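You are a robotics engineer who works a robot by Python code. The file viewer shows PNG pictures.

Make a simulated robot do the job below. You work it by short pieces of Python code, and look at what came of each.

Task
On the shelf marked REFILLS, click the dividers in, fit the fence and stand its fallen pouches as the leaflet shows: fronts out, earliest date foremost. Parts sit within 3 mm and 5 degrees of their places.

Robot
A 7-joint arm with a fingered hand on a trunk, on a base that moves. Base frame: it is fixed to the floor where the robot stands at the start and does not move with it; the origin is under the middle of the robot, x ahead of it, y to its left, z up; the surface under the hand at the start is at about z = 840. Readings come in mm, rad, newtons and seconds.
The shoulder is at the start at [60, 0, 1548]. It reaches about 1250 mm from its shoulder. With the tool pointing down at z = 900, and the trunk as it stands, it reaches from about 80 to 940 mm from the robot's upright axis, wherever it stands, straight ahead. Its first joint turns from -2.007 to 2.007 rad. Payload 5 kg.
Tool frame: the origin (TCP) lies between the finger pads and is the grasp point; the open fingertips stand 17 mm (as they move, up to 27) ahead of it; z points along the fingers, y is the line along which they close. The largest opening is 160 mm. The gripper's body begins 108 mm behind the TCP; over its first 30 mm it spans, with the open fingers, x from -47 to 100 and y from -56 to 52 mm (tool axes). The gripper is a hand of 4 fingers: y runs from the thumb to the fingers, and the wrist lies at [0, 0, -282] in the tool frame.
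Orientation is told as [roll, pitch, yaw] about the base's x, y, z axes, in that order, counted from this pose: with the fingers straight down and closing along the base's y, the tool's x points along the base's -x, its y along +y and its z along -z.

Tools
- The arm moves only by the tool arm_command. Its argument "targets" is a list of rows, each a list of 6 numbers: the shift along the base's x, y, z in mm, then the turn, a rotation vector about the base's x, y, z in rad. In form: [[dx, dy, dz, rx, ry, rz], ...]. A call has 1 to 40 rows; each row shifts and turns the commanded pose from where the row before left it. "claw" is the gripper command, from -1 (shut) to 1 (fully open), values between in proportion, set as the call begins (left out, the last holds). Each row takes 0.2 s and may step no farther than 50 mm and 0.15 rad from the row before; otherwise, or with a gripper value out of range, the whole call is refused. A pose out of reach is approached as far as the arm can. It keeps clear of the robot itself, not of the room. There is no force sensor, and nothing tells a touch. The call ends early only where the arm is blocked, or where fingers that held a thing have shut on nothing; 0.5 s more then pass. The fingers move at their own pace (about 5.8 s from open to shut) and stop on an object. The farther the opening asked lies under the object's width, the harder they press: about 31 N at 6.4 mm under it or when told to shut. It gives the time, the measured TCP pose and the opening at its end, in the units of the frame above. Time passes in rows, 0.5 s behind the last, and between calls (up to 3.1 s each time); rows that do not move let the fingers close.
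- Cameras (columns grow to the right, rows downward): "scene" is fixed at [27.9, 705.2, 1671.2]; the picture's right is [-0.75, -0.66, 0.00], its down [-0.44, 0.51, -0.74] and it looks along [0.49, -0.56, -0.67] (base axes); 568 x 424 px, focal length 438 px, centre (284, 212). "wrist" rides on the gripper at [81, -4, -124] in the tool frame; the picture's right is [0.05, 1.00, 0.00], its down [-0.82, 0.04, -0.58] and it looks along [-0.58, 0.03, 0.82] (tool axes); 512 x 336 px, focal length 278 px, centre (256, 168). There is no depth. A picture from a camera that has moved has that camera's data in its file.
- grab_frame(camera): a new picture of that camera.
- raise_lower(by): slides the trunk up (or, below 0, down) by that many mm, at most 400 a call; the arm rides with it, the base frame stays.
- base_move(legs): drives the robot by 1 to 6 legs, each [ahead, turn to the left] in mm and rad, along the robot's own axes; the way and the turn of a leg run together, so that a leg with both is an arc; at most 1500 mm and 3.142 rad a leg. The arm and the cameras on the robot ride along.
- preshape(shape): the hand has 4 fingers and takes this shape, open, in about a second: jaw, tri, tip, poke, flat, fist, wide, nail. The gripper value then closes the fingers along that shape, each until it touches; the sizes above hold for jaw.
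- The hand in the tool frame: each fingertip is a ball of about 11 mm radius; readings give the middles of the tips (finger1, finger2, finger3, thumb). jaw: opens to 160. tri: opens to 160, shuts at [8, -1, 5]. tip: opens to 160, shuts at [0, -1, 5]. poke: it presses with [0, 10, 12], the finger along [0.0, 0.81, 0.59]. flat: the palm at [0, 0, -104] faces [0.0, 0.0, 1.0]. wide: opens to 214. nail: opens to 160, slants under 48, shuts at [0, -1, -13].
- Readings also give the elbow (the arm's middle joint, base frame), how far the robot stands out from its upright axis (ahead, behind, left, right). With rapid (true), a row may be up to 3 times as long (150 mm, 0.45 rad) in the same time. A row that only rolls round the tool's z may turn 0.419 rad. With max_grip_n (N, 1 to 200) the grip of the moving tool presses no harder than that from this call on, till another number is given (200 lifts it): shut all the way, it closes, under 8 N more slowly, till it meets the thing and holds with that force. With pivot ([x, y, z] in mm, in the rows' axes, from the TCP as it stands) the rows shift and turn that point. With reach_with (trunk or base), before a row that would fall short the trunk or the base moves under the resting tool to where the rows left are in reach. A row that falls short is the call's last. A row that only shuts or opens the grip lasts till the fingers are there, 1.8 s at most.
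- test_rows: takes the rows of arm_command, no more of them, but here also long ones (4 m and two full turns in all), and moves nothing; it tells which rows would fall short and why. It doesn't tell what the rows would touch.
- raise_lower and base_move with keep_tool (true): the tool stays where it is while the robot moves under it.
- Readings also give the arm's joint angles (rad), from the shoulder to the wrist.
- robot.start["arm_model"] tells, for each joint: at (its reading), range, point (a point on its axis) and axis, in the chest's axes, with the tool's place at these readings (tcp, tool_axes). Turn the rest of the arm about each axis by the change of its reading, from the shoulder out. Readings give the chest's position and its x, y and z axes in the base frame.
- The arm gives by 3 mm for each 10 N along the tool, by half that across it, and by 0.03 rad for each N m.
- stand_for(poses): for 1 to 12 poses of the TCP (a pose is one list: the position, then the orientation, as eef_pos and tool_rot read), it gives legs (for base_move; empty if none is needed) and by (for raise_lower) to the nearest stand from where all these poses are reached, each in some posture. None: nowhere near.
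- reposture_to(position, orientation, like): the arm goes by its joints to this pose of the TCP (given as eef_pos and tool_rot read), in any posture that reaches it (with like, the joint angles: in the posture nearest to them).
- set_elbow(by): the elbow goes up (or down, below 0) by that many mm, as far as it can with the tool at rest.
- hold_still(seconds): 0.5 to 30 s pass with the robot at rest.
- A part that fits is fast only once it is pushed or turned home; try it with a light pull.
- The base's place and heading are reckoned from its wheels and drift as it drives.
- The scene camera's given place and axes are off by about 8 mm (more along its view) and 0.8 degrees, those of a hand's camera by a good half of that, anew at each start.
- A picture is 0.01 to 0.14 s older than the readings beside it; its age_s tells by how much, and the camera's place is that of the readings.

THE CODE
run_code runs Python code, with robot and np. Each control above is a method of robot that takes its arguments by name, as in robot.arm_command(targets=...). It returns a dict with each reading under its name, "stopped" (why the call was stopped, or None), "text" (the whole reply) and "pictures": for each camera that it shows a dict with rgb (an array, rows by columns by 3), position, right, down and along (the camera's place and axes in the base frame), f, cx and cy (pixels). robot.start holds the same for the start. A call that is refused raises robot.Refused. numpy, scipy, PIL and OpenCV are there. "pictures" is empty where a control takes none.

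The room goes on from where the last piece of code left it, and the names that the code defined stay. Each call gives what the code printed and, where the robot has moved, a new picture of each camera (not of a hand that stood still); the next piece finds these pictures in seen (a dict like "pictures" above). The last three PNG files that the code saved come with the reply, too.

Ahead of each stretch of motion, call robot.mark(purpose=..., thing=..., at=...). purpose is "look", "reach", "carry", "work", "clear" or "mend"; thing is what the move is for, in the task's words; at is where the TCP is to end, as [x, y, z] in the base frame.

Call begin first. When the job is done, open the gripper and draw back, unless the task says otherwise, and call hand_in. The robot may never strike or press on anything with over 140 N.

Request:
begin()

```text
The code runs in /workdir/runs/start0.
time_s: 0.0
eef_pos: [451.5, -595.1, 1155.5]
tool_rot: [0.001, -0.001, 0.002]
gripper_width: 160.3
shape: jaw
fingertips: [[29.8, 90.5, 7.2], [0.0, 90.0, 7.8], [-29.6, 90.3, 6.8], [-0.3, -91.9, 4.3]]
joint angles: [1.325, 1.018, 0.485, 1.634, -0.695, 0.668, -2.047]
elbow: [186.6, -423.4, 1778.7]
trunk travel left (down, up): [-903.0, 87.0]
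robot x, y, heading: [0.6, -3.6, 0.001]
stands out: [520.0, 310.0, 350.0, 703.0]
chest position: [0.0, -0.6, 1548.7]
chest axes: [[1.0, 0.0, 0.0], [0.0, 1.0, 0.0002], [0.0, -0.0002, 1.0]]
at 0 s; pictures: scene, wrist
```

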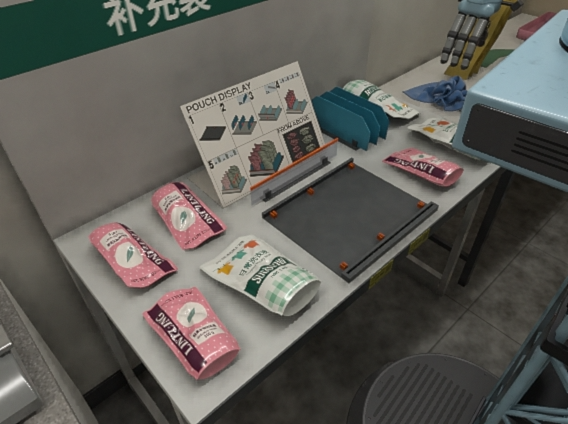

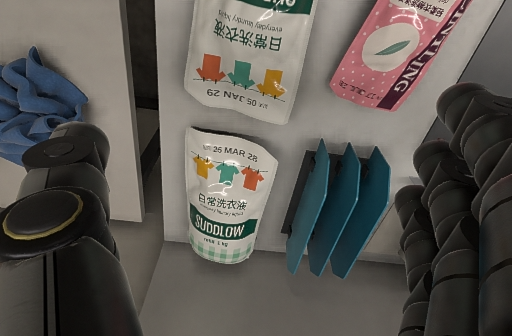

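```python
from PIL import Image
import json
s=robot.start
print({k:(v if k not in('pictures','text') else None) for k,v in s.items()})
for c,p in s['pictures'].items():
    print(c,{k:v for k,v in p.items() if k!='rgb'})
def crop(p,box,name,k=5):
    im=Image.fromarray(p['rgb']).crop(box)
    im=im.resize((int(im.width*k),int(im.height*k)),Image.LANCZOS); im.save(name)
S0=s['pictures']['scene'];W0=s['pictures']['wrist']
crop(S0,(170,50,350,220),'a.png',6)
crop(S0,(0,0,568,424),'b.png',2.5)
crop(W0,(0,0,512,336),'c.png',3)
```

```text
{'stopped': None, 'text': None, 'time_s': 0.0, 'eef_pos': [451.5, -595.1, 1155.5], 'tool_rot': [0.001, -0.001, 0.002], 'gripper_width': 160.3, 'shape': 'jaw', 'fingertips': [[29.8, 90.5, 7.2], [0.0, 90.0, 7.8], [-29.6, 90.3, 6.8], [-0.3, -91.9, 4.3]], 'joint angles': [1.325, 1.018, 0.485, 1.634, -0.695, 0.668, -2.047], 'elbow': [186.6, -423.4, 1778.7], 'trunk travel left (down, up)': [-903.0, 87.0], 'robot x, y, heading': [0.6, -3.6, 0.001], 'stands out': [520.0, 310.0, 350.0, 703.0], 'chest position': [0.0, -0.6, 1548.7], 'chest axes': [[1.0, 0.0, 0.0], [0.0, 1.0, 0.0002], [0.0, -0.0002, 1.0]], 'pictures': None, 'arm_model': {'at': [1.32505, 1.01823, 0.4845, 1.6338, -0.69429, 0.66846, -2.04762], 'range': [[-1.95477, 1.95477], [-0.31416, 2.70526], [-2.56563, 2.56563], [0.03491, 2.56563], [-2.86234, 2.86234], [-2.00713, 2.00713], [-3.00197, 3.00197]], 'point': [[59.9, 0.3, -99.9], [59.9, 0.3, 0.1], [90.9, -123.3, 78.7], [187.7, -426.3, 229.6], [279.4, -504.8, 134.5], [451.9, -594.0, -111.4], [451.9, -594.0, -181.4]], 'axis': [[0.0, -0.0002, -1.0], [0.9699, 0.2433, 0.0], [0.2071, -0.8255, 0.525], [0.7988, 0.4525, 0.3964], [0.5507, -0.2846, -0.7847], [0.4588, 0.8886, -0.0003], [-0.0001, -0.0002, -1.0]], 'slides': [False, False, False, False, False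, False, False], 'tcp': [451.9, -594.0, -393.1], 'tool_axes': [[-1.0, -0.0003, 0.0001], [-0.0003, 1.0, -0.0002], [-0.0001, -0.0002, -1.0]]}}
scene {'position': array([  27.9,  705.2, 1671.2]), 'right': array([-0.7544, -0.6565,  0.    ]), 'down': array([-0.4399,  0.5055, -0.7423]), 'along': array([ 0.4873, -0.56  , -0.6701]), 'f': 437.8, 'cx': 284.0, 'cy': 212.0, 'age_s': 0.041}
wrist {'position': array([ 371.6, -598.6, 1278.3]), 'right': array([-5.220e-02,  9.987e-01, -7.000e-04]), 'down': array([0.8159, 0.0431, 0.5766]), 'along': array([ 0.5758,  0.0295, -0.8171]), 'f': 278.1, 'cx': 256.0, 'cy': 168.0, 'age_s': 0.023}
at 0 s; pictures: a.png, b.png, c.png
```

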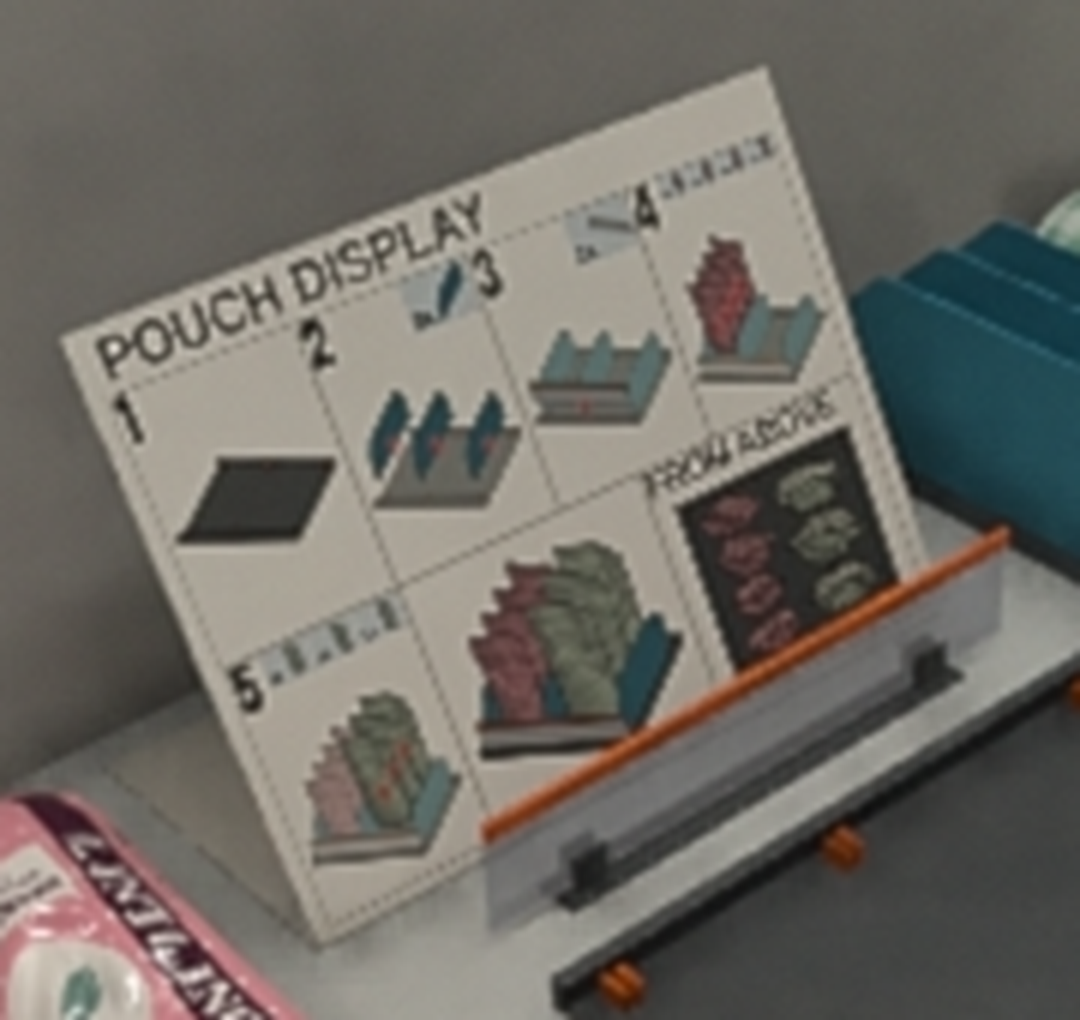

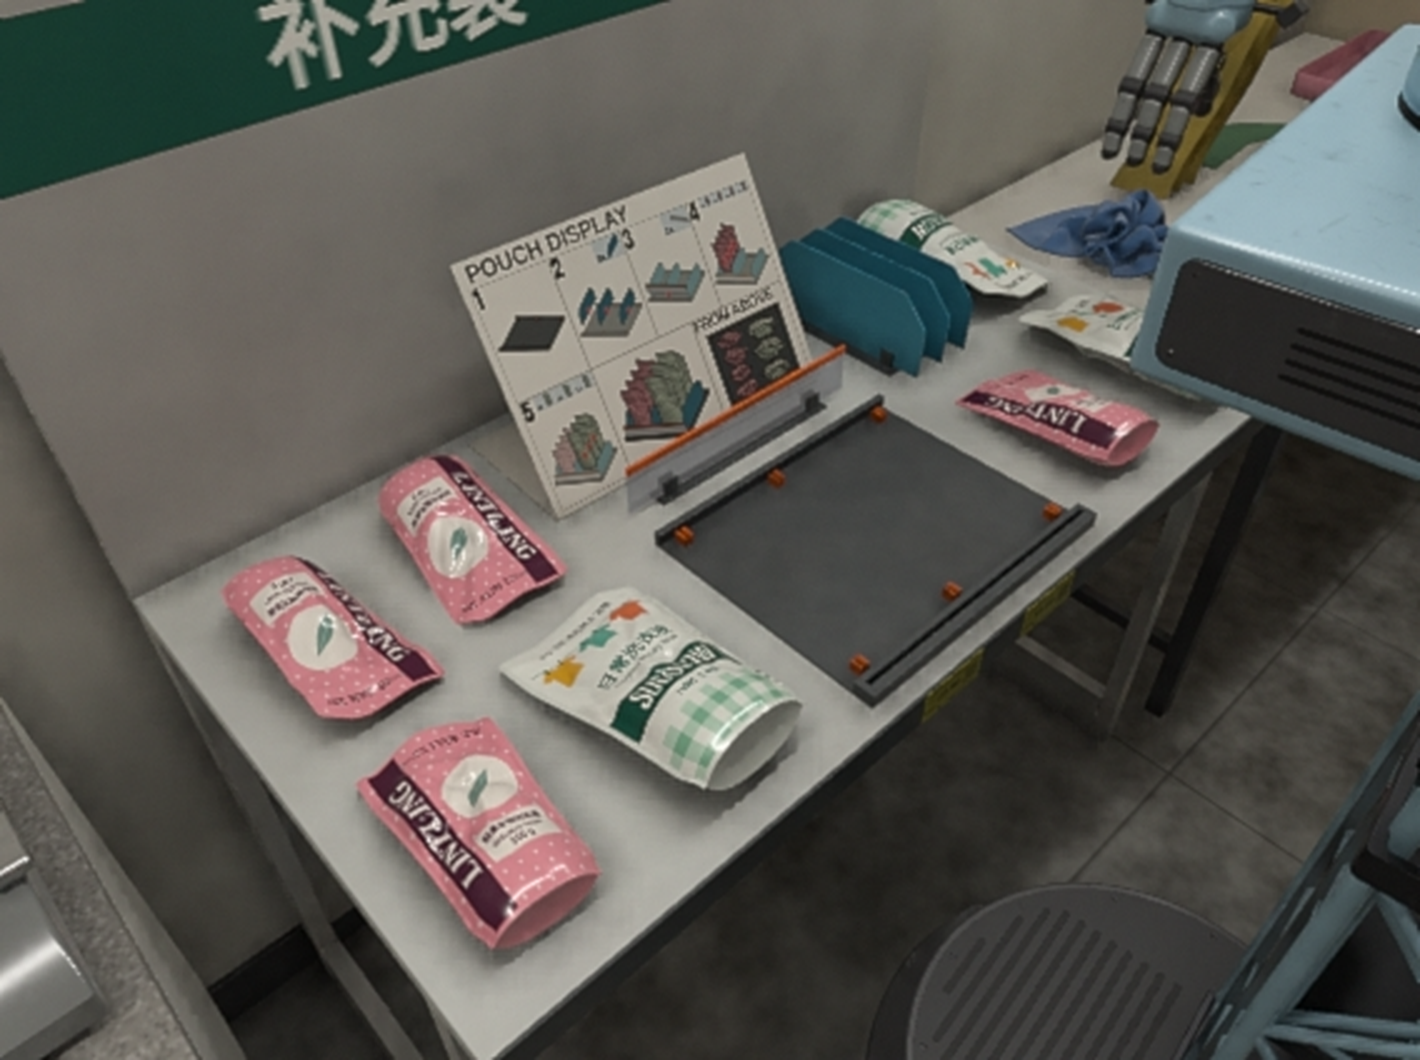

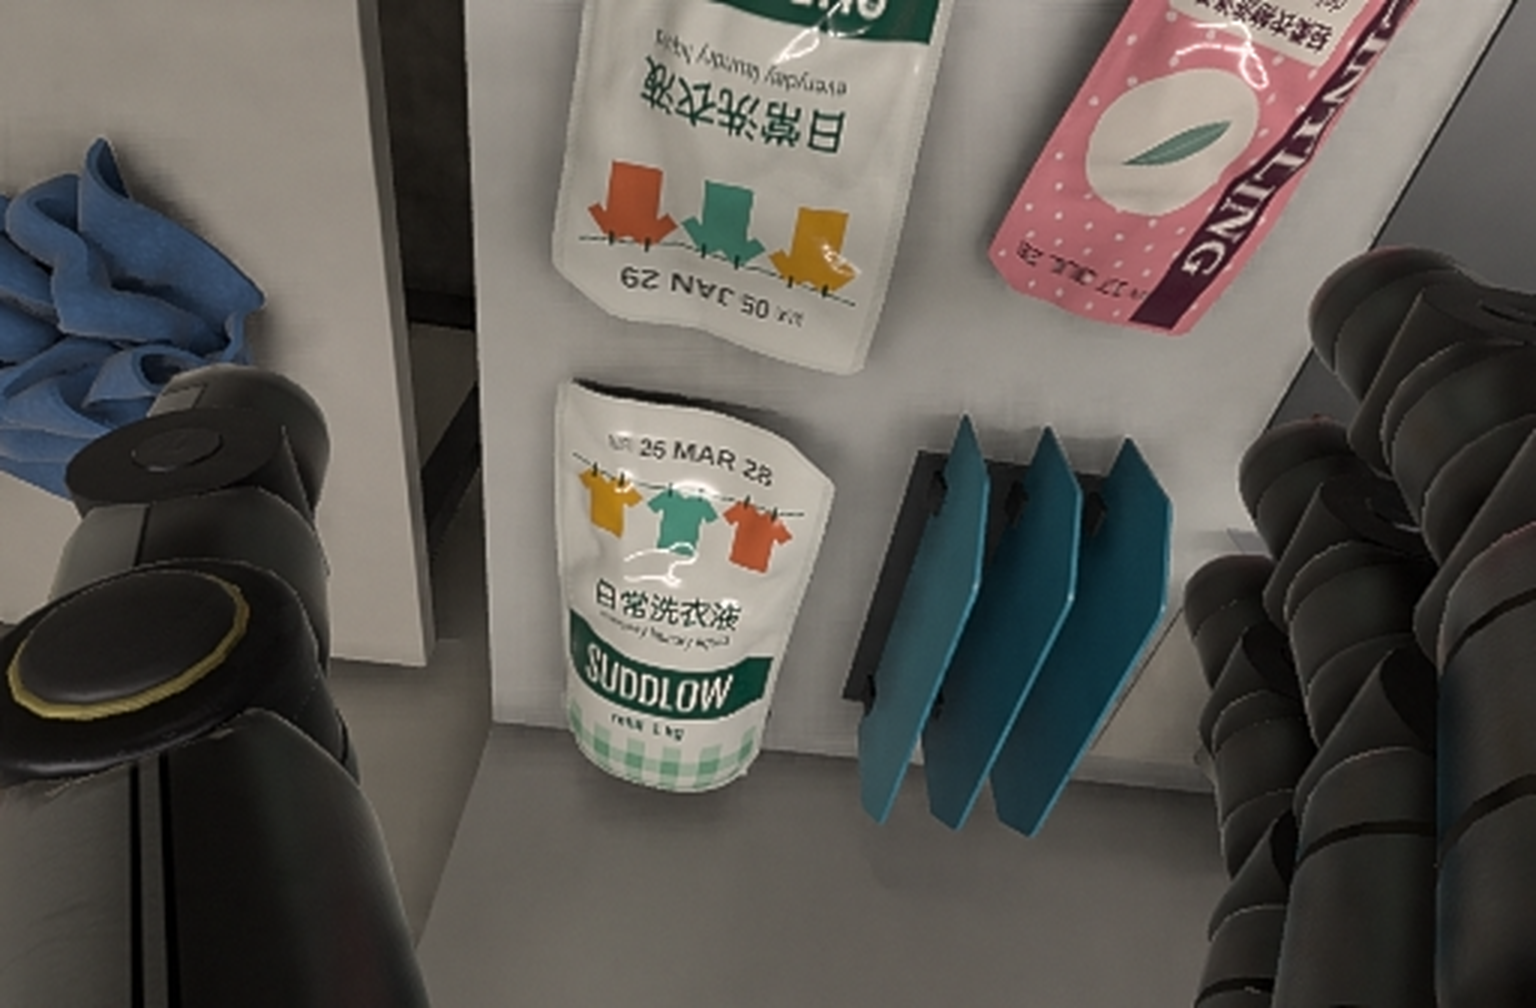

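```python
import cv2
from scipy.spatial.transform import Rotation as R
def avg(cam,n=8):
    ps=[robot.grab_frame(camera=cam)['pictures'][cam] for i in range(n)]
    p=dict(ps[-1]); a=np.array([q['rgb'].astype(float) for q in ps]); 
    p['rgb']=np.clip(a.mean(0)+.5,0,255).astype(np.uint8); p['sd']=a.std(0).mean()
    return p
def ray(p,u,v):
    d=np.array(p['along'])+np.array(p['right'])*(u-p['cx'])/p['f']+np.array(p['down'])*(v-p['cy'])/p['f']
    return np.array(p['position'],float),d/np.linalg.norm(d)
def onz(p,u,v,z):
    o,d=ray(p,u,v); return o+d*(z-o[2])/d[2]
def proj(p,X):
    X=np.array(X,float)-np.array(p['position']); 
    z=X@np.array(p['along']); 
    return np.stack([p['cx']+p['f']*(X@np.array(p['right']))/z,p['cy']+p['f']*(X@np.array(p['down']))/z],-1)
def tri(obs):
    A=np.zeros((3,3));b=np.zeros(3)
    for p,u,v in obs:
        o,d=ray(p,u,v);M=np.eye(3)-np.outer(d,d);A+=M;b+=M@o
    X=np.linalg.solve(A,b)
    return X,[np.round(proj(p,X)-[u,v],1) for p,u,v in obs]
def ortho(p,z,xr,yr,name,k=1.0,grid=50):
    # up = +x, right = -y
    xs=np.arange(xr[1],xr[0],-1/k);ys=np.arange(yr[1],yr[0],-1/k)
    Y,X=np.meshgrid(ys,xs);P=np.stack([X,Y,np.full_like(X,z)],-1)
    uv=proj(p,P).astype(np.float32)-0.5
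    im=cv2.remap(p['rgb'],uv[...,0],uv[...,1],cv2.INTER_CUBIC)
    if grid:
      o=im.copy()
      for x in range(int(np.ceil(xr[0]/grid)*grid),int(xr[1]),grid):
        r=int((xr[1]-x)*k);cv2.line(o,(0,r),(im.shape[1],r),(255,255,0),1);cv2.putText(im,str(x),(0,r),0,.45,(255,255,0),1);cv2.putText(o,str(x),(0,r),0,.45,(255,255,0),1)
      for y in range(int(np.ceil(yr[0]/grid)*grid),int(yr[1]),grid):
        c=int((yr[1]-y)*k);cv2.line(o,(c,0),(c,im.shape[0]),(255,255,0),1);cv2.putText(im,str(y),(c,12),0,.4,(255,255,0),1);cv2.putText(o,str(y),(c,12),0,.4,(255,255,0),1)
      im=cv2.addWeighted(im,.75,o,.25,0)
    Image.fromarray(im).save(name)
S=avg('scene',12);print(S['sd'])
W=avg('wrist',6);print(W['sd'])
ortho(S,840,(250,950),(-800,650),'a.png',1.2)
crop(S,(240,130,450,300),'b.png',7)
crop(S,(170,50,350,220),'c.png',7)
```

```text
0.7165692857393633
3.5794095531702332
at 0 s; pictures: a.png, b.png, c.png
```

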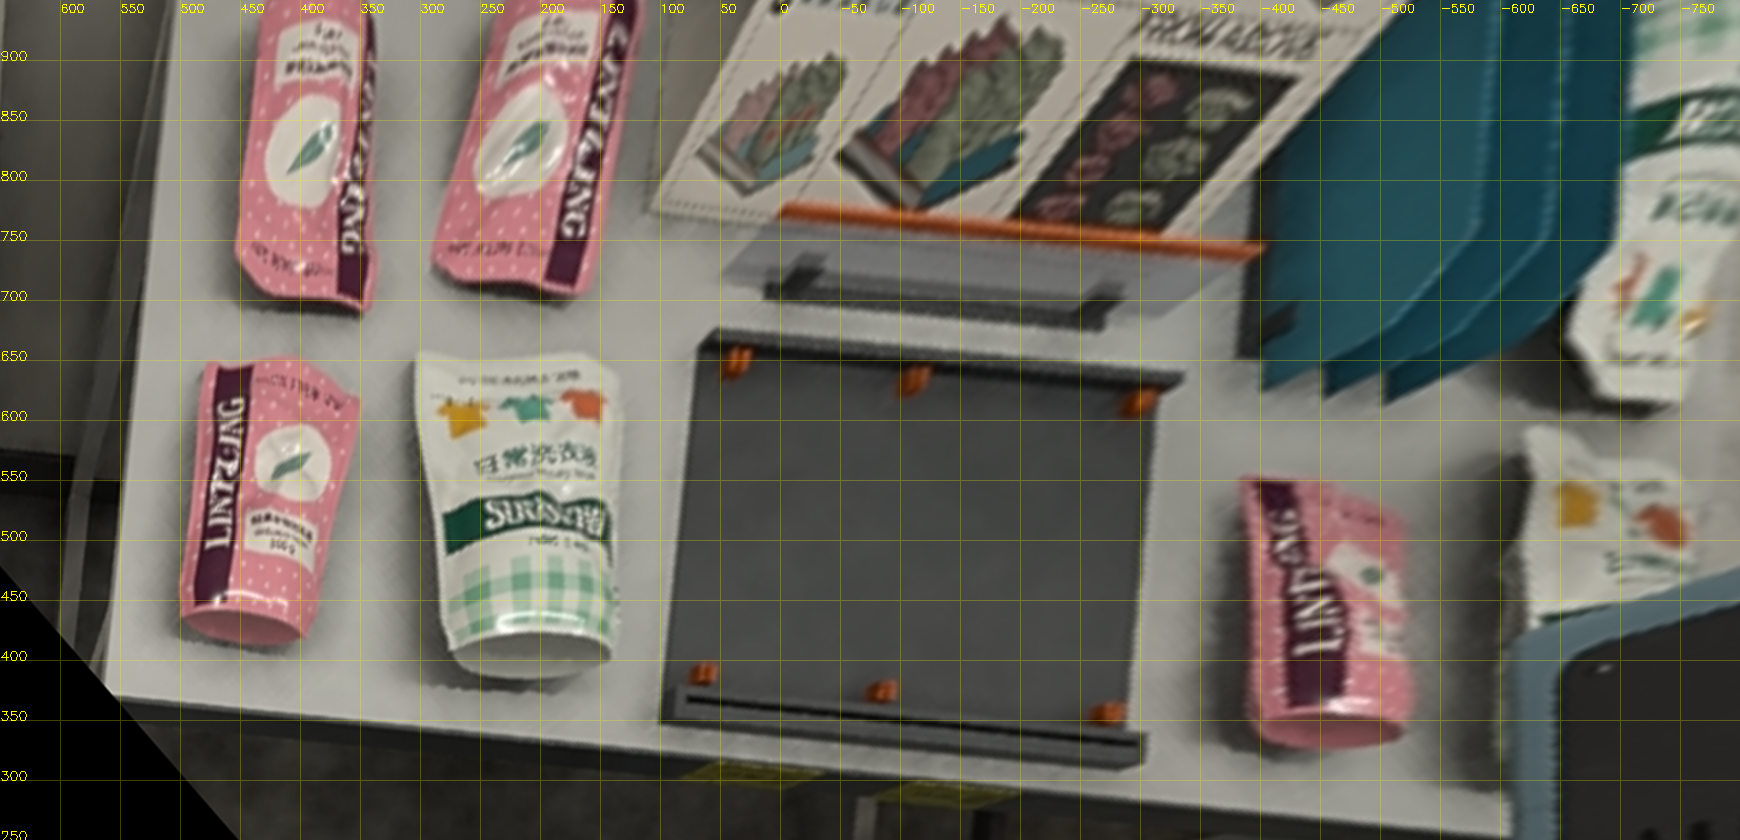

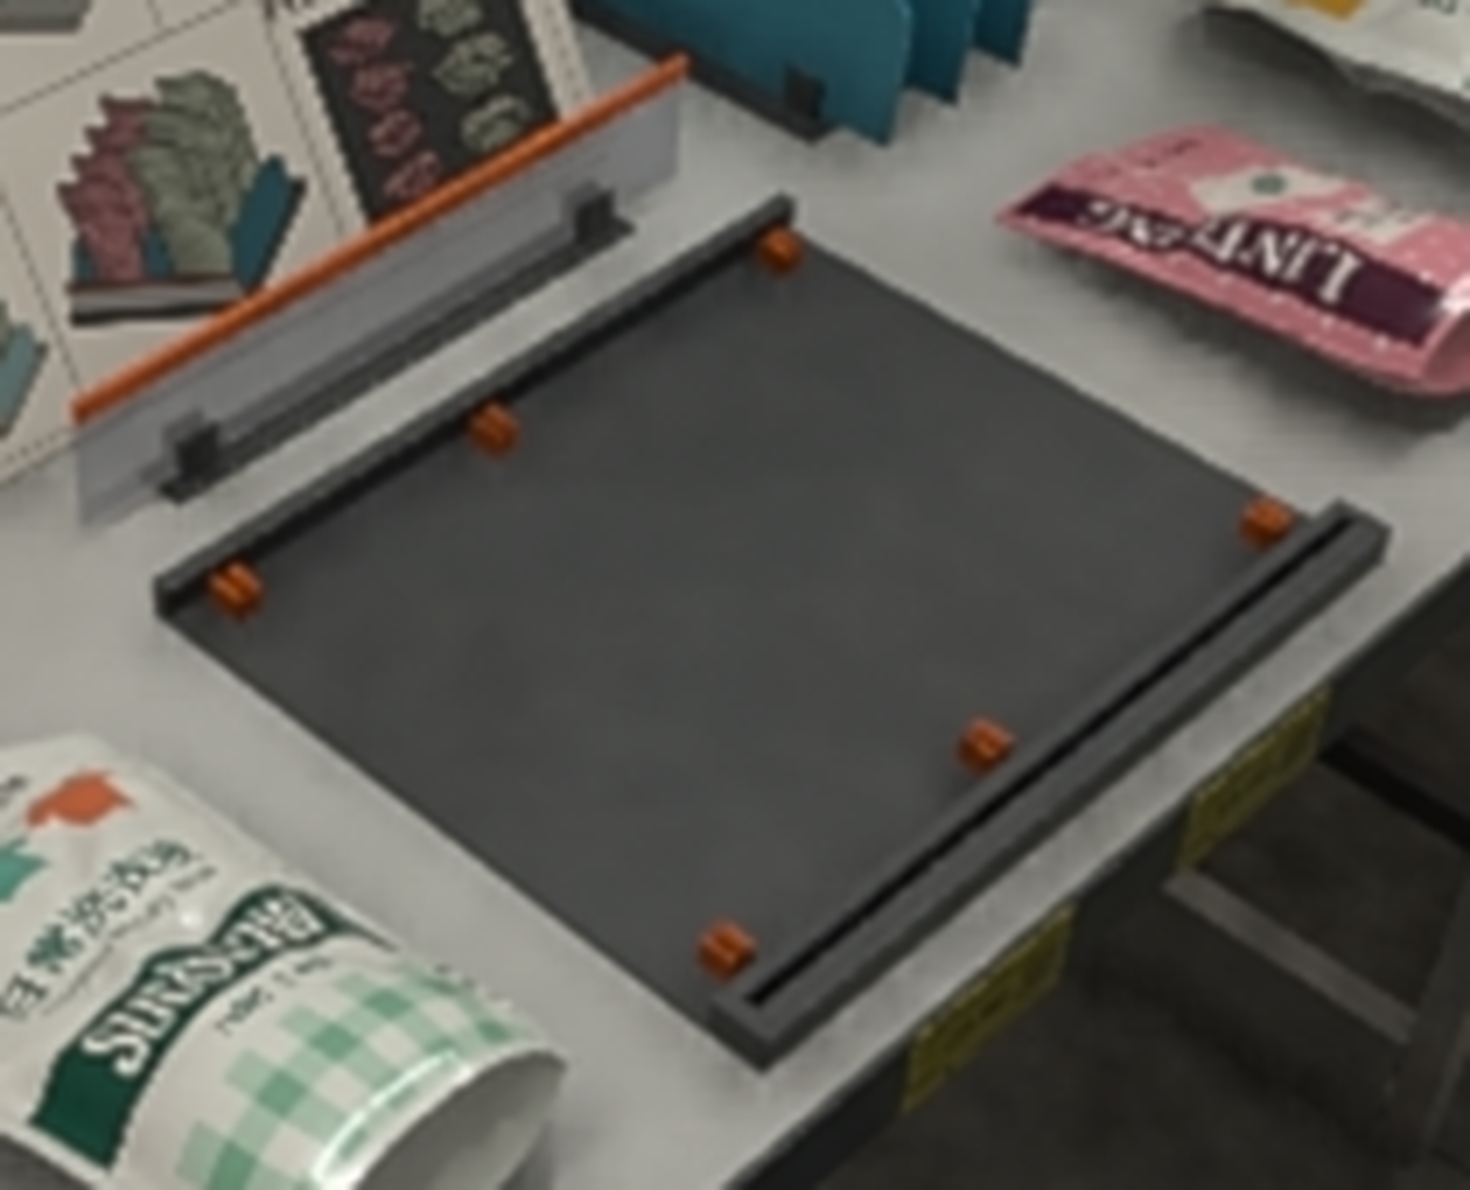

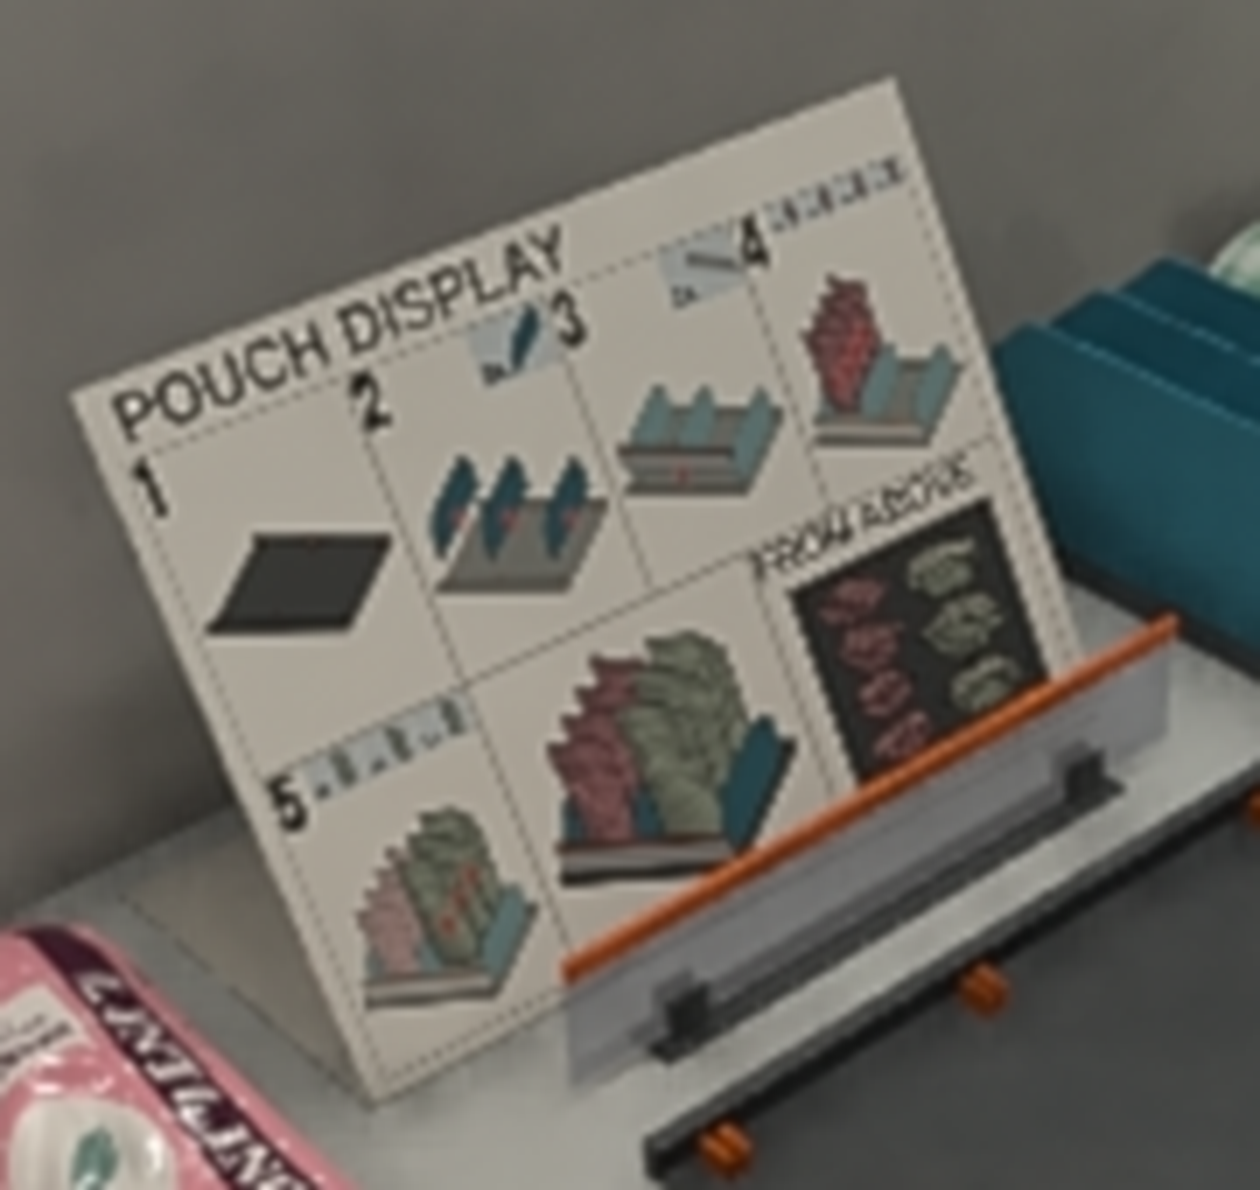

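```python
from PIL import ImageDraw
def cropg(p,box,name,k=8,step=10,gam=1.0,pts=None,lines=None):
    a=p['rgb']
    if gam!=1: a=(255*(a/255.)**gam).astype(np.uint8)
    im=Image.fromarray(a).crop(box); im=im.resize((int(im.width*k),int(im.height*k)),Image.BICUBIC)
    d=ImageDraw.Draw(im)
    if step:
      us=range(int(np.ceil(box[0]/step)*step),box[2],step);vs=range(int(np.ceil(box[1]/step)*step),box[3],step)
      for u in us: d.text(((u-box[0])*k+2,0),str(u),fill=(255,255,0))
      for v in vs: d.text((0,(v-box[1])*k+2),str(v),fill=(255,255,0))
      for u in us:
        for v in vs:
            x,y=(u-box[0])*k,(v-box[1])*k; d.line([x-2,y,x+2,y],fill=(255,255,0));d.line([x,y-2,x,y+2],fill=(255,255,0))
    if pts is not None:
        for u,v in proj(p,np.array(pts).reshape(-1,3)):
            x,y=(u-box[0])*k,(v-box[1])*k; d.ellipse([x-3,y-3,x+3,y+3],outline=(0,255,0))
    if lines is not None:
        for L in lines:
            q=(proj(p,np.array(L))-box[:2])*k; d.line([tuple(t) for t in q],fill=(0,255,255))
    im.save(name)
cropg(S,(300,70,430,160),'a.png',11,gam=.7)
cropg(W,(270,125,420,290),'b.png',8,gam=.7)
```

```text
at 0 s; pictures: a.png, b.png
```

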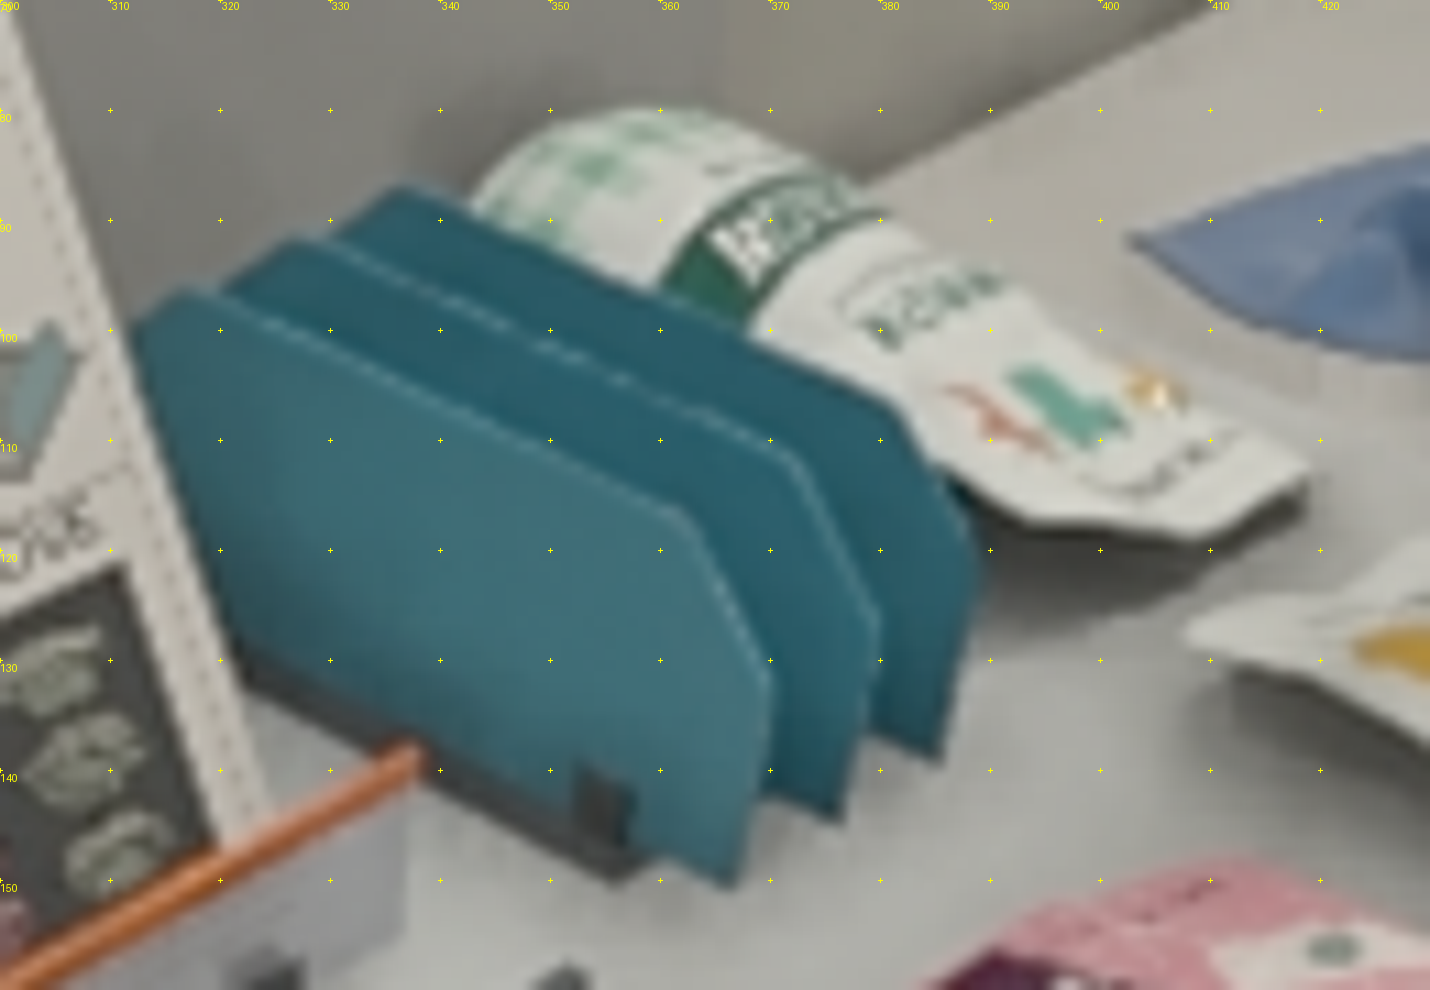

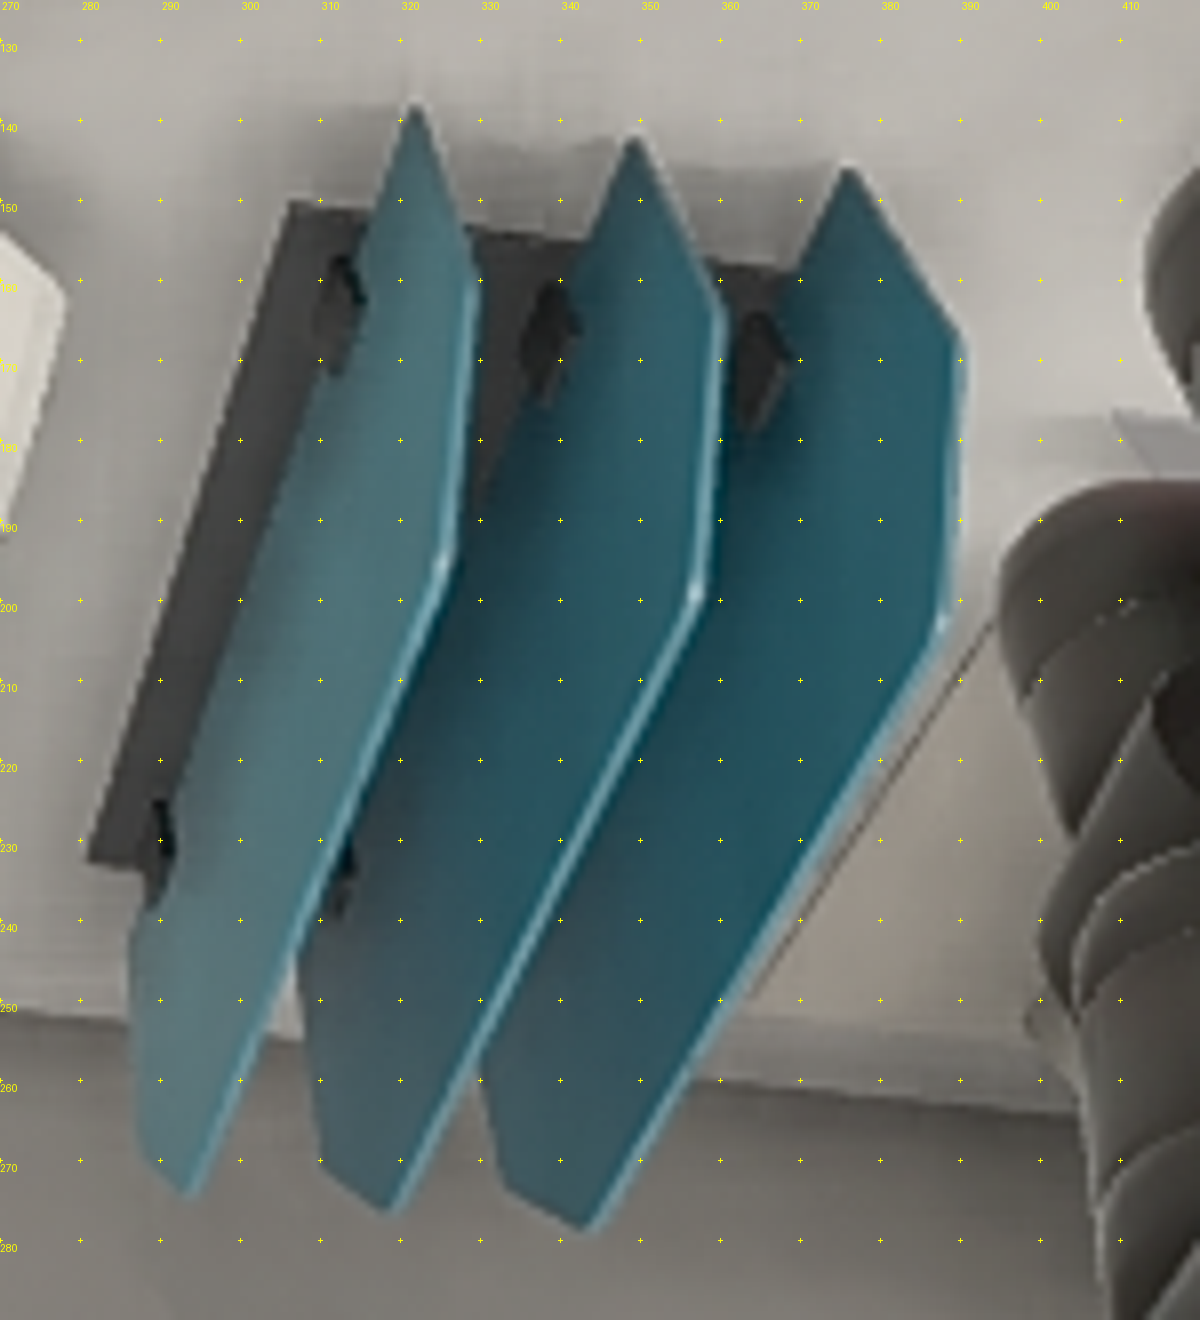

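```python
np.set_printoptions(precision=2,suppress=True,linewidth=160)
OBS={} # name -> list of (picname,u,v)
PIC={'S':S,'W0':W}
def ob(n,pn,u,v): OBS.setdefault(n,{})[pn]=(u,v)
sc=lambda x,y:(300+x/11,70+y/11); wc=lambda x,y:(270+x/8,125+y/8)
D={'dA_fb':((735,892),(849,168)),'dB_fb':((841,828),(633,138)),'dC_fb':((942,768),(415,103)),
'dA_fm':((770,682),(962,345)),'dB_fm':((879,618),(721,312)),'dC_fm':((984,560),(473,282)),
'dA_ft':((682,512),(942,624)),'dB_ft':((792,456),(697,594)),'dC_ft':((895,402),(444,564)),
'dA_rt':((190,287),(590,1232)),'dB_rt':((300,234),(392,1215)),'dC_rt':((402,183),(190,1198))}
for n,(a,b) in D.items():
    ob(n,'S',*sc(*a));ob(n,'W0',*wc(*b))
    print(n,*tri([(PIC[k],*v) for k,v in OBS[n].items()]))
sc=lambda x,y:(240+x/7,130+y/7)
for n,a in {'cLr':(237,582),'cMr':(493,423),'cRr':(778,243),'cLf':(727,943),'cMf':(986,738),'cRf':(1267,513)}.items():
    print(n,onz(S,*sc(*a),855))
for n,a in {'slotL':(750,1003),'slotR':(1350,520)}.items():
    print(n,onz(S,*sc(*a),860))
print(onz(S,*sc(82,530),843),onz(S,*sc(678,172),843))
for z in (900,910,920): print(onz(S,*sc(76,412),z),onz(S,*sc(686,60),z))
print(onz(S,*sc(763,1072),840),onz(S,*sc(1383,560),840),onz(S,*sc(160,615),840))
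# leaflet
print(onz(S,223.3,207.7,840))
for z in (1050,1080,1100,1120): print(onz(S,180,106,z),onz(S,297.7,61,z))
print(onz(S,54,240,840),onz(W,164,240,840))
```

```text
dA_fb [ 609.34 -376.16  858.77] [array([0., 0.]), array([-0. ,  0.1])]
dB_fb [ 603.78 -425.46  859.39] [array([-0., -0.]), array([-0. , -0.1])]
dC_fb [ 597.92 -474.11  859.43] [array([0., 0.]), array([-0. ,  0.1])]
dA_fm [ 608.95 -379.17  928.71] [array([0.3, 0.3]), array([0. , 0.9])]
dB_fm [ 603.02 -428.19  929.93] [array([0.3, 0.3]), array([0. , 0.9])]
dC_fm [ 597.54 -477.    930.42] [array([0.1, 0.1]), array([-0. ,  0.4])]
dA_ft [ 648.01 -384.87  966.17] [array([0.3, 0.5]), array([0. , 1.2])]
dB_ft [ 642.19 -433.36  966.35] [array([0.2, 0.3]), array([0. , 0.9])]
dC_ft [ 637.32 -481.93  965.94] [array([0.2, 0.3]), array([-0. ,  0.7])]
dA_rt [ 844.02 -405.33  964.4 ] [array([-0. , -0.1]), array([ 0. , -0.2])]
dB_rt [ 838.38 -454.46  965.33] [array([-0. , -0.1]), array([ 0. , -0.2])]
dC_rt [ 834.19 -503.31  965.6 ] [array([-0., -0.]), array([ 0. , -0.1])]
cLr [639.57  45.15 855.  ]
cMr [624.96 -99.42 855.  ]
cRr [ 607.77 -284.44  855.  ]
cLf [383.82  72.33 855.  ]
cMf [369.25 -74.63 855.  ]
cRf [ 351.71 -260.68  855.  ]
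slotL [360.04  93.22 860.  ]
slotR [ 322.42 -272.81  860.  ]
[717.71  53.58 843.  ] [ 684.3 -315.1  843. ]
[721.85  48.71 900.  ] [ 689.46 -320.65  900.  ]
[712.85  57.23 910.  ] [ 680.88 -307.35  910.  ]
[703.85  65.74 920.  ] [ 672.3  -294.05  920.  ]
[347.26 100.42 840.  ] [ 308.01 -282.95  840.  ] [660.86  67.73 840.  ]
[775.59 110.85 840.  ]
[1007.15   38.31 1050.  ] [ 951.15 -427.3  1050.  ]
[ 959.86   70.52 1080.  ] [ 906.57 -372.61 1080.  ]
[ 928.33   91.99 1100.  ] [ 876.84 -336.14 1100.  ]
[ 896.8   113.46 1120.  ] [ 847.12 -299.68 1120.  ]
[1018.86  493.48  840.  ] [ 899.66 -788.82  840.  ]
at 0 s; pictures: none, as the robot has not moved
```

```python
from scipy.spatial.transform import Slerp
R0=R.from_matrix(np.diag([-1.,1,-1]))
def rot(r=0,p=0,y=0): return R.from_euler('xyz',[r,p,y],degrees=True)*R0
def rpy(Rt): return (Rt*R0.inv()).as_euler('xyz')
def Rof(res): return R.from_euler('xyz',res['tool_rot'])*R0
CMD={'p':np.array(s['eef_pos'],float),'R':Rof(s)}
LAST=s
def claw_of(w): return float(np.clip(w/80-1,-1,1))
def plan(wps,v=35,w=0.11,blend=40,nmin=1,ease=True):
    # wps: list of (pos,R or None). rounded polyline, eased timing
    P=[CMD['p']];Q=[CMD['R']]
    for p,q in wps:
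        P.append(np.array(p,float));Q.append(q if q is not None else Q[-1])
    P=np.array(P)
    cost=np.array([max(np.linalg.norm(P[i+1]-P[i])/v,(Q[i+1]*Q[i].inv()).magnitude()/w,1e-3) for i in range(len(P)-1)])
    T=np.r_[0,np.cumsum(cost)];sl=Slerp(T,R.concatenate(Q))
    def pos(t):
        p=np.array([np.interp(t,T,P[:,k]) for k in range(3)])
        for i in range(1,len(P)-1):
            v0=(P[i]-P[i-1])/cost[i-1];v1=(P[i+1]-P[i])/cost[i]
            h=min(blend/v,cost[i-1]/2,cost[i]/2)
            if h>0 and abs(t-T[i])<h: p=p+(v1-v0)*(h-abs(t-T[i]))**2/(4*h)
        return p
    n=max(nmin,int(np.ceil(T[-1]+(1.5 if ease else 0))))
    wts=np.ones(n)
    if ease and n>=4: wts[0]=wts[-1]=.4;wts[1]=wts[-2]=.85
    ts=np.minimum(np.cumsum(wts)/wts.sum()*T[-1],T[-1])
    rows=[];pp=P[0];qq=Q[0]
    for t in ts:
        p=pos(t);q=sl(t)
        rows.append([float(x) for x in np.r_[p-pp,(q*qq.inv()).as_rotvec()]]);pp=p;qq=q
    return rows,P[-1],Q[-1]
def show(r):
    print('t',r['time_s'],'pos',r['eef_pos'],'rpy',np.degrees(r['tool_rot']).round(2),'w',r['gripper_width'],'stop',r['stopped'])
    print('   cmd',CMD['p'],np.degrees(rpy(CMD['R'])),'q',r['joint angles'],'elbow',r['elbow'],'chest',r['chest position'])
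def go(wps,width=None,grip=None,test=True,**kw):
    global LAST
    rows,p,q=plan(wps,**kw)
    if test and len(rows)<=40:
        t=robot.test_rows(targets=rows)
        global TR; TR=t
        if test=='only' : print(t['text']);return t
        if 'short' in t['text'] and not t['text'].lower().startswith(('no row','all')): print('TEST:',t['text']); raise RuntimeError('falls short')
    for i in range(0,len(rows),40):
        a={}
        if width is not None: a['claw']=claw_of(width)
        if grip is not None: a['max_grip_n']=grip
        r=robot.arm_command(targets=rows[i:i+40],**a);LAST=r
        if r['stopped']:
            CMD['p']=np.array(r['eef_pos'],float);CMD['R']=Rof(r);show(r);print(r['text']);raise RuntimeError('stopped')
    CMD['p']=p;CMD['R']=q;show(r);return r
def snap(name,n=6):
    p=avg('wrist',n); r=robot.grab_frame(camera='wrist')
    src=r if 'eef_pos' in r else LAST
    p['tcp']=np.array(src['eef_pos']);p['R']=Rof(src);p['tips']=np.array(src['fingertips']);p['w']=src['gripper_width']
    PIC[name]=p;return p
W['tcp']=np.array(s['eef_pos']);W['R']=Rof(s);W['tips']=np.array(s['fingertips'])
print(robot.grab_frame(camera='wrist').keys())
t=go([((590,-440,1090),rot(0,0,-6))],test='only',v=16)
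print({k:v for k,v in t.items() if k!='text'})
```

```text
dict_keys(['stopped', 'text', 'taken', 'pictures'])
every row is in reach
fingertips at the last pose, as now bent (base frame): [[571.0, -346.0, 1083.0], [600.0, -350.0, 1083.0], [630.0, -353.0, 1083.0], [581.0, -531.0, 1086.0]]
{'stopped': None, 'every row is in reach': '', 'fingertips at the last pose, as now bent (base frame)': [[571.0, -346.0, 1083.0], [600.0, -350.0, 1083.0], [630.0, -353.0, 1083.0], [581.0, -531.0, 1086.0]], 'pictures': {}}
at 0 s; pictures: scene, wrist
```

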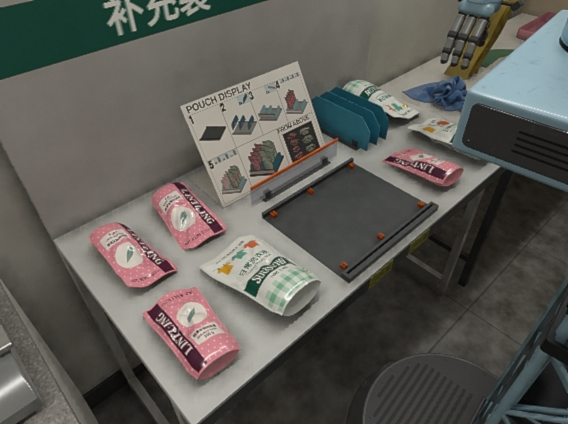

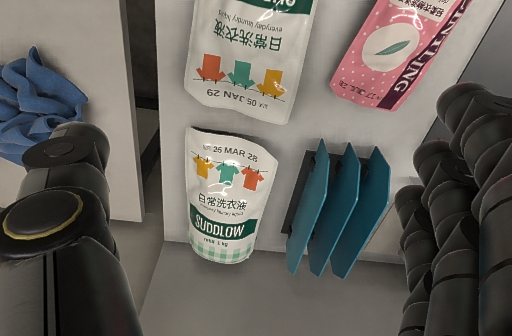

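```python
def go(wps,width=None,grip=None,test=True,**kw):
    global LAST
    rows,p,q=plan(wps,**kw)
    if test:
        t=robot.test_rows(targets=rows[:40])
        if test=='only' : print(len(rows),t['text']);return t
        if not t['text'].startswith('every row is in reach'): print('TEST:',t['text']); raise RuntimeError('falls short')
    for i in range(0,len(rows),40):
        a={}
        if width is not None: a['claw']=claw_of(width)
        if grip is not None: a['max_grip_n']=grip
        r=robot.arm_command(targets=rows[i:i+40],**a);LAST=r
        if r['stopped']:
            CMD['p']=np.array(r['eef_pos'],float);CMD['R']=Rof(r);show(r);print(r['text']);raise RuntimeError('stopped')
    CMD['p']=p;CMD['R']=q;show(r);return r
robot.mark(purpose='reach',thing='first divider',at=[745,-395,940])
r=go([((530,-415,1090),rot(0,0,-6))],width=70,v=20)
print(r['fingertips'])
p=snap('W1');cropg(p,(0,0,512,336),'a.png',3,step=20,gam=.7)
```

```text
t 2.9 pos [530.2, -412.2, 1088.6] rpy [-0.29 -0.06 -6.25] w 70.0 stop None
   cmd [ 530. -415. 1090.] [ 0.  0. -6.] q [0.965, 1.004, 0.311, 1.843, -0.714, 0.407, -1.587] elbow [322.3, -356.7, 1782.4] chest [0.2, -0.3, 1548.7]
[[29.8, 45.0, 5.6], [-0.5, 44.5, 5.4], [-30.5, 45.4, 5.3], [-0.2, -47.8, 4.6]]
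at 3 s; pictures: scene, wrist, a.png
```

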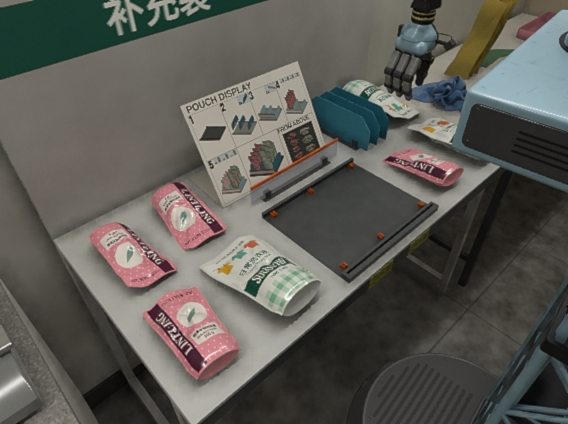

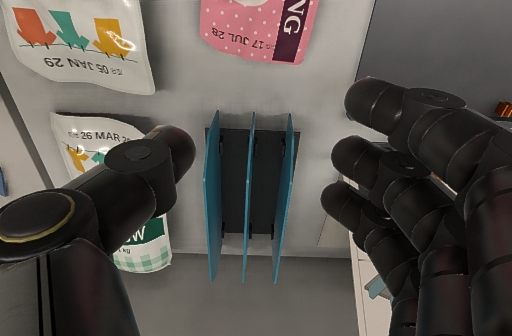

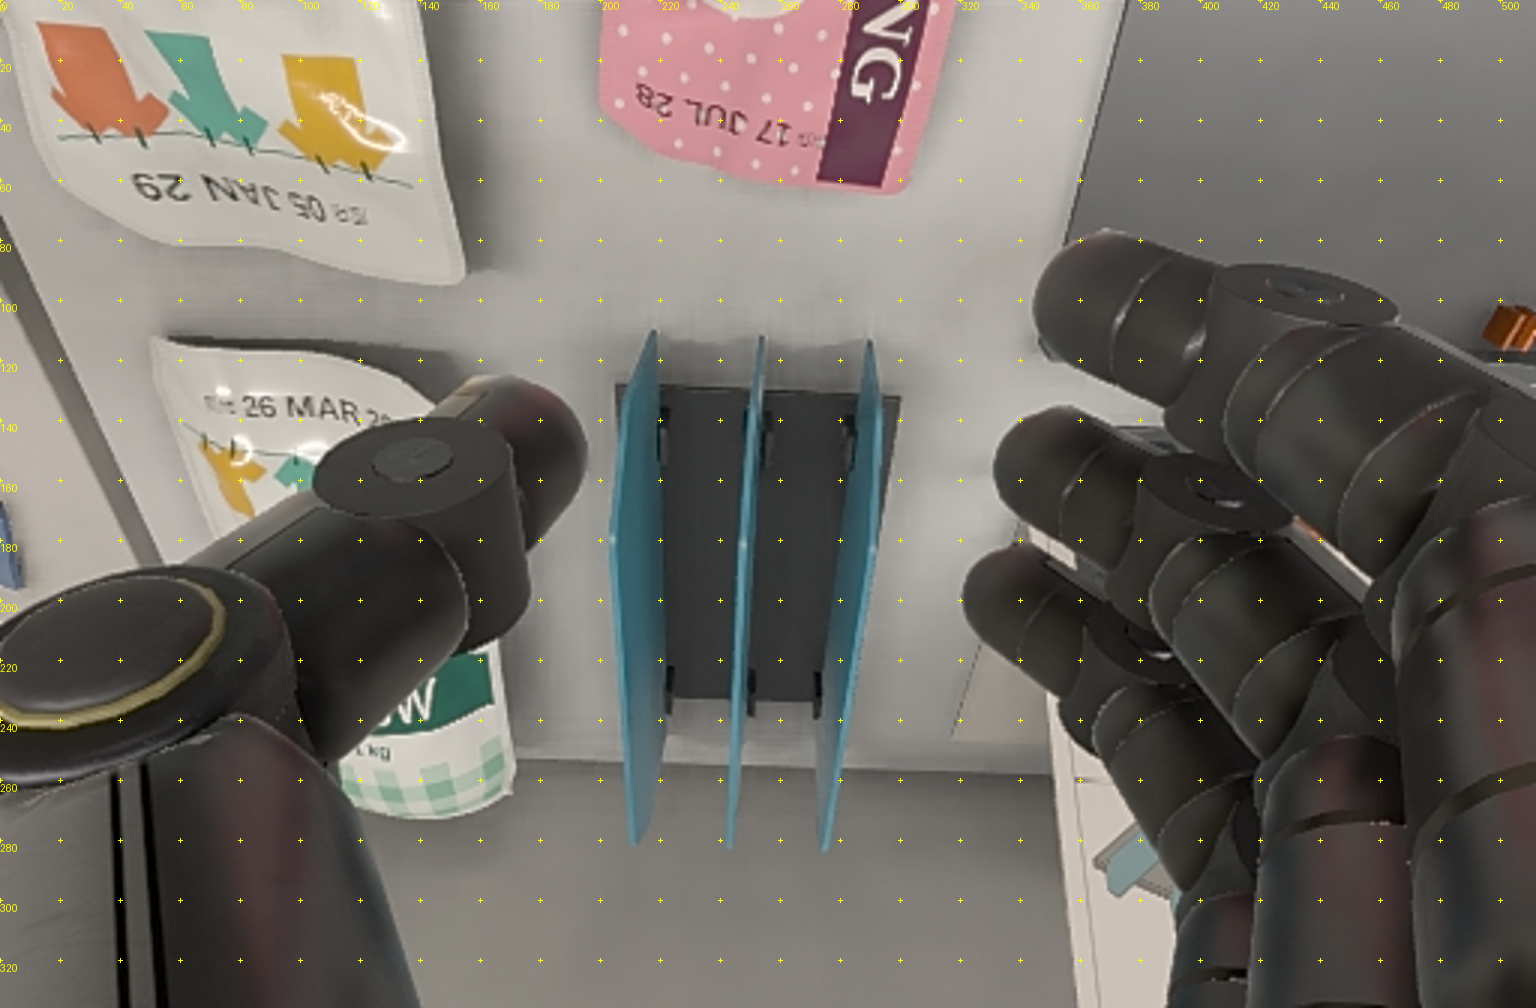

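```python
def camR(p): return np.stack([p['right'],p['down'],p['along']],1)
for n,pp in (('W0',W),('r',dict(r['pictures']['wrist'],tcp=np.array(r['eef_pos']),R=Rof(r))),('W1',PIC['W1']),('now',dict(robot.grab_frame(camera='wrist')['pictures']['wrist'],tcp=np.array(r['eef_pos']),R=Rof(r)))):
    print(n,pp['position'],pp['R'].inv().apply(pp['position']-pp['tcp']));print((pp['R'].inv().as_matrix()@camR(pp)).round(4).tolist())
print(robot.grab_frame(camera='wrist')['text'])
p=snap('W1')
cropg(p,(190,100,330,290),'a.png',7,gam=.7)
cropg(p,(300,60,420,240),'b.png',7,gam=.5,pts=p['tcp']+p['R'].apply(p['tips']))
S1=avg('scene',3);cropg(S1,(370,0,470,110),'c.png',10,gam=.6,pts=p['tcp']+p['R'].apply(p['tips']))
```

```text
Traceback (most recent call last):
  File "code7", line 3, in <module>
    for n,pp in (('W0',W),('r',dict(r['pictures']['wrist'],tcp=np.array(r['eef_pos']),R=Rof(r))),('W1',PIC['W1']),('now',dict(robot.grab_frame(camera='wrist')['pictures']['wrist'],tcp=np.array(r['eef_pos']),R=Rof(r)))):
                                    ~~~~~~~~~~~~~^^^^^^^^^
KeyError: 'wrist'
at 3 s; pictures: none, as the robot has not moved
```

```python
for n,pp in (('W0',W),('W1',PIC['W1']),('now',dict(robot.grab_frame(camera='wrist')['pictures']['wrist'],tcp=np.array(r['eef_pos']),R=Rof(r)))):
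    print(n,pp['position'],pp['R'].inv().apply(pp['position']-pp['tcp']));print((pp['R'].inv().as_matrix()@camR(pp)).round(4).tolist())
print(robot.grab_frame(camera='wrist')['text'])
p=snap('W1')
cropg(p,(190,100,330,290),'a.png',7,gam=.7)
cropg(p,(300,60,420,240),'b.png',7,gam=.5,pts=p['tcp']+p['R'].apply(p['tips']))
S1=avg('scene',3);cropg(S1,(370,0,470,110),'c.png',10,gam=.6,pts=p['tcp']+p['R'].apply(p['tips']))
```

```text
W0 [ 371.6 -598.6 1278.3] [  79.78   -3.22 -122.88]
[[0.0502, -0.8166, -0.575], [0.9988, 0.042, 0.0275], [0.0016, -0.5757, 0.8177]]
W1 [ 449.2 -407.  1212.9] [  80.96   -4.26 -124.36]
[[0.0526, -0.8156, -0.5762], [0.9986, 0.0426, 0.0309], [-0.0006, -0.5771, 0.8167]]
now [ 449.2 -407.  1212.9] [  80.96   -4.26 -124.36]
[[0.0526, -0.8156, -0.5762], [0.9986, 0.0426, 0.0309], [-0.0006, -0.5771, 0.8167]]
taken
at 3 s; pictures: a.png, b.png, c.png
```

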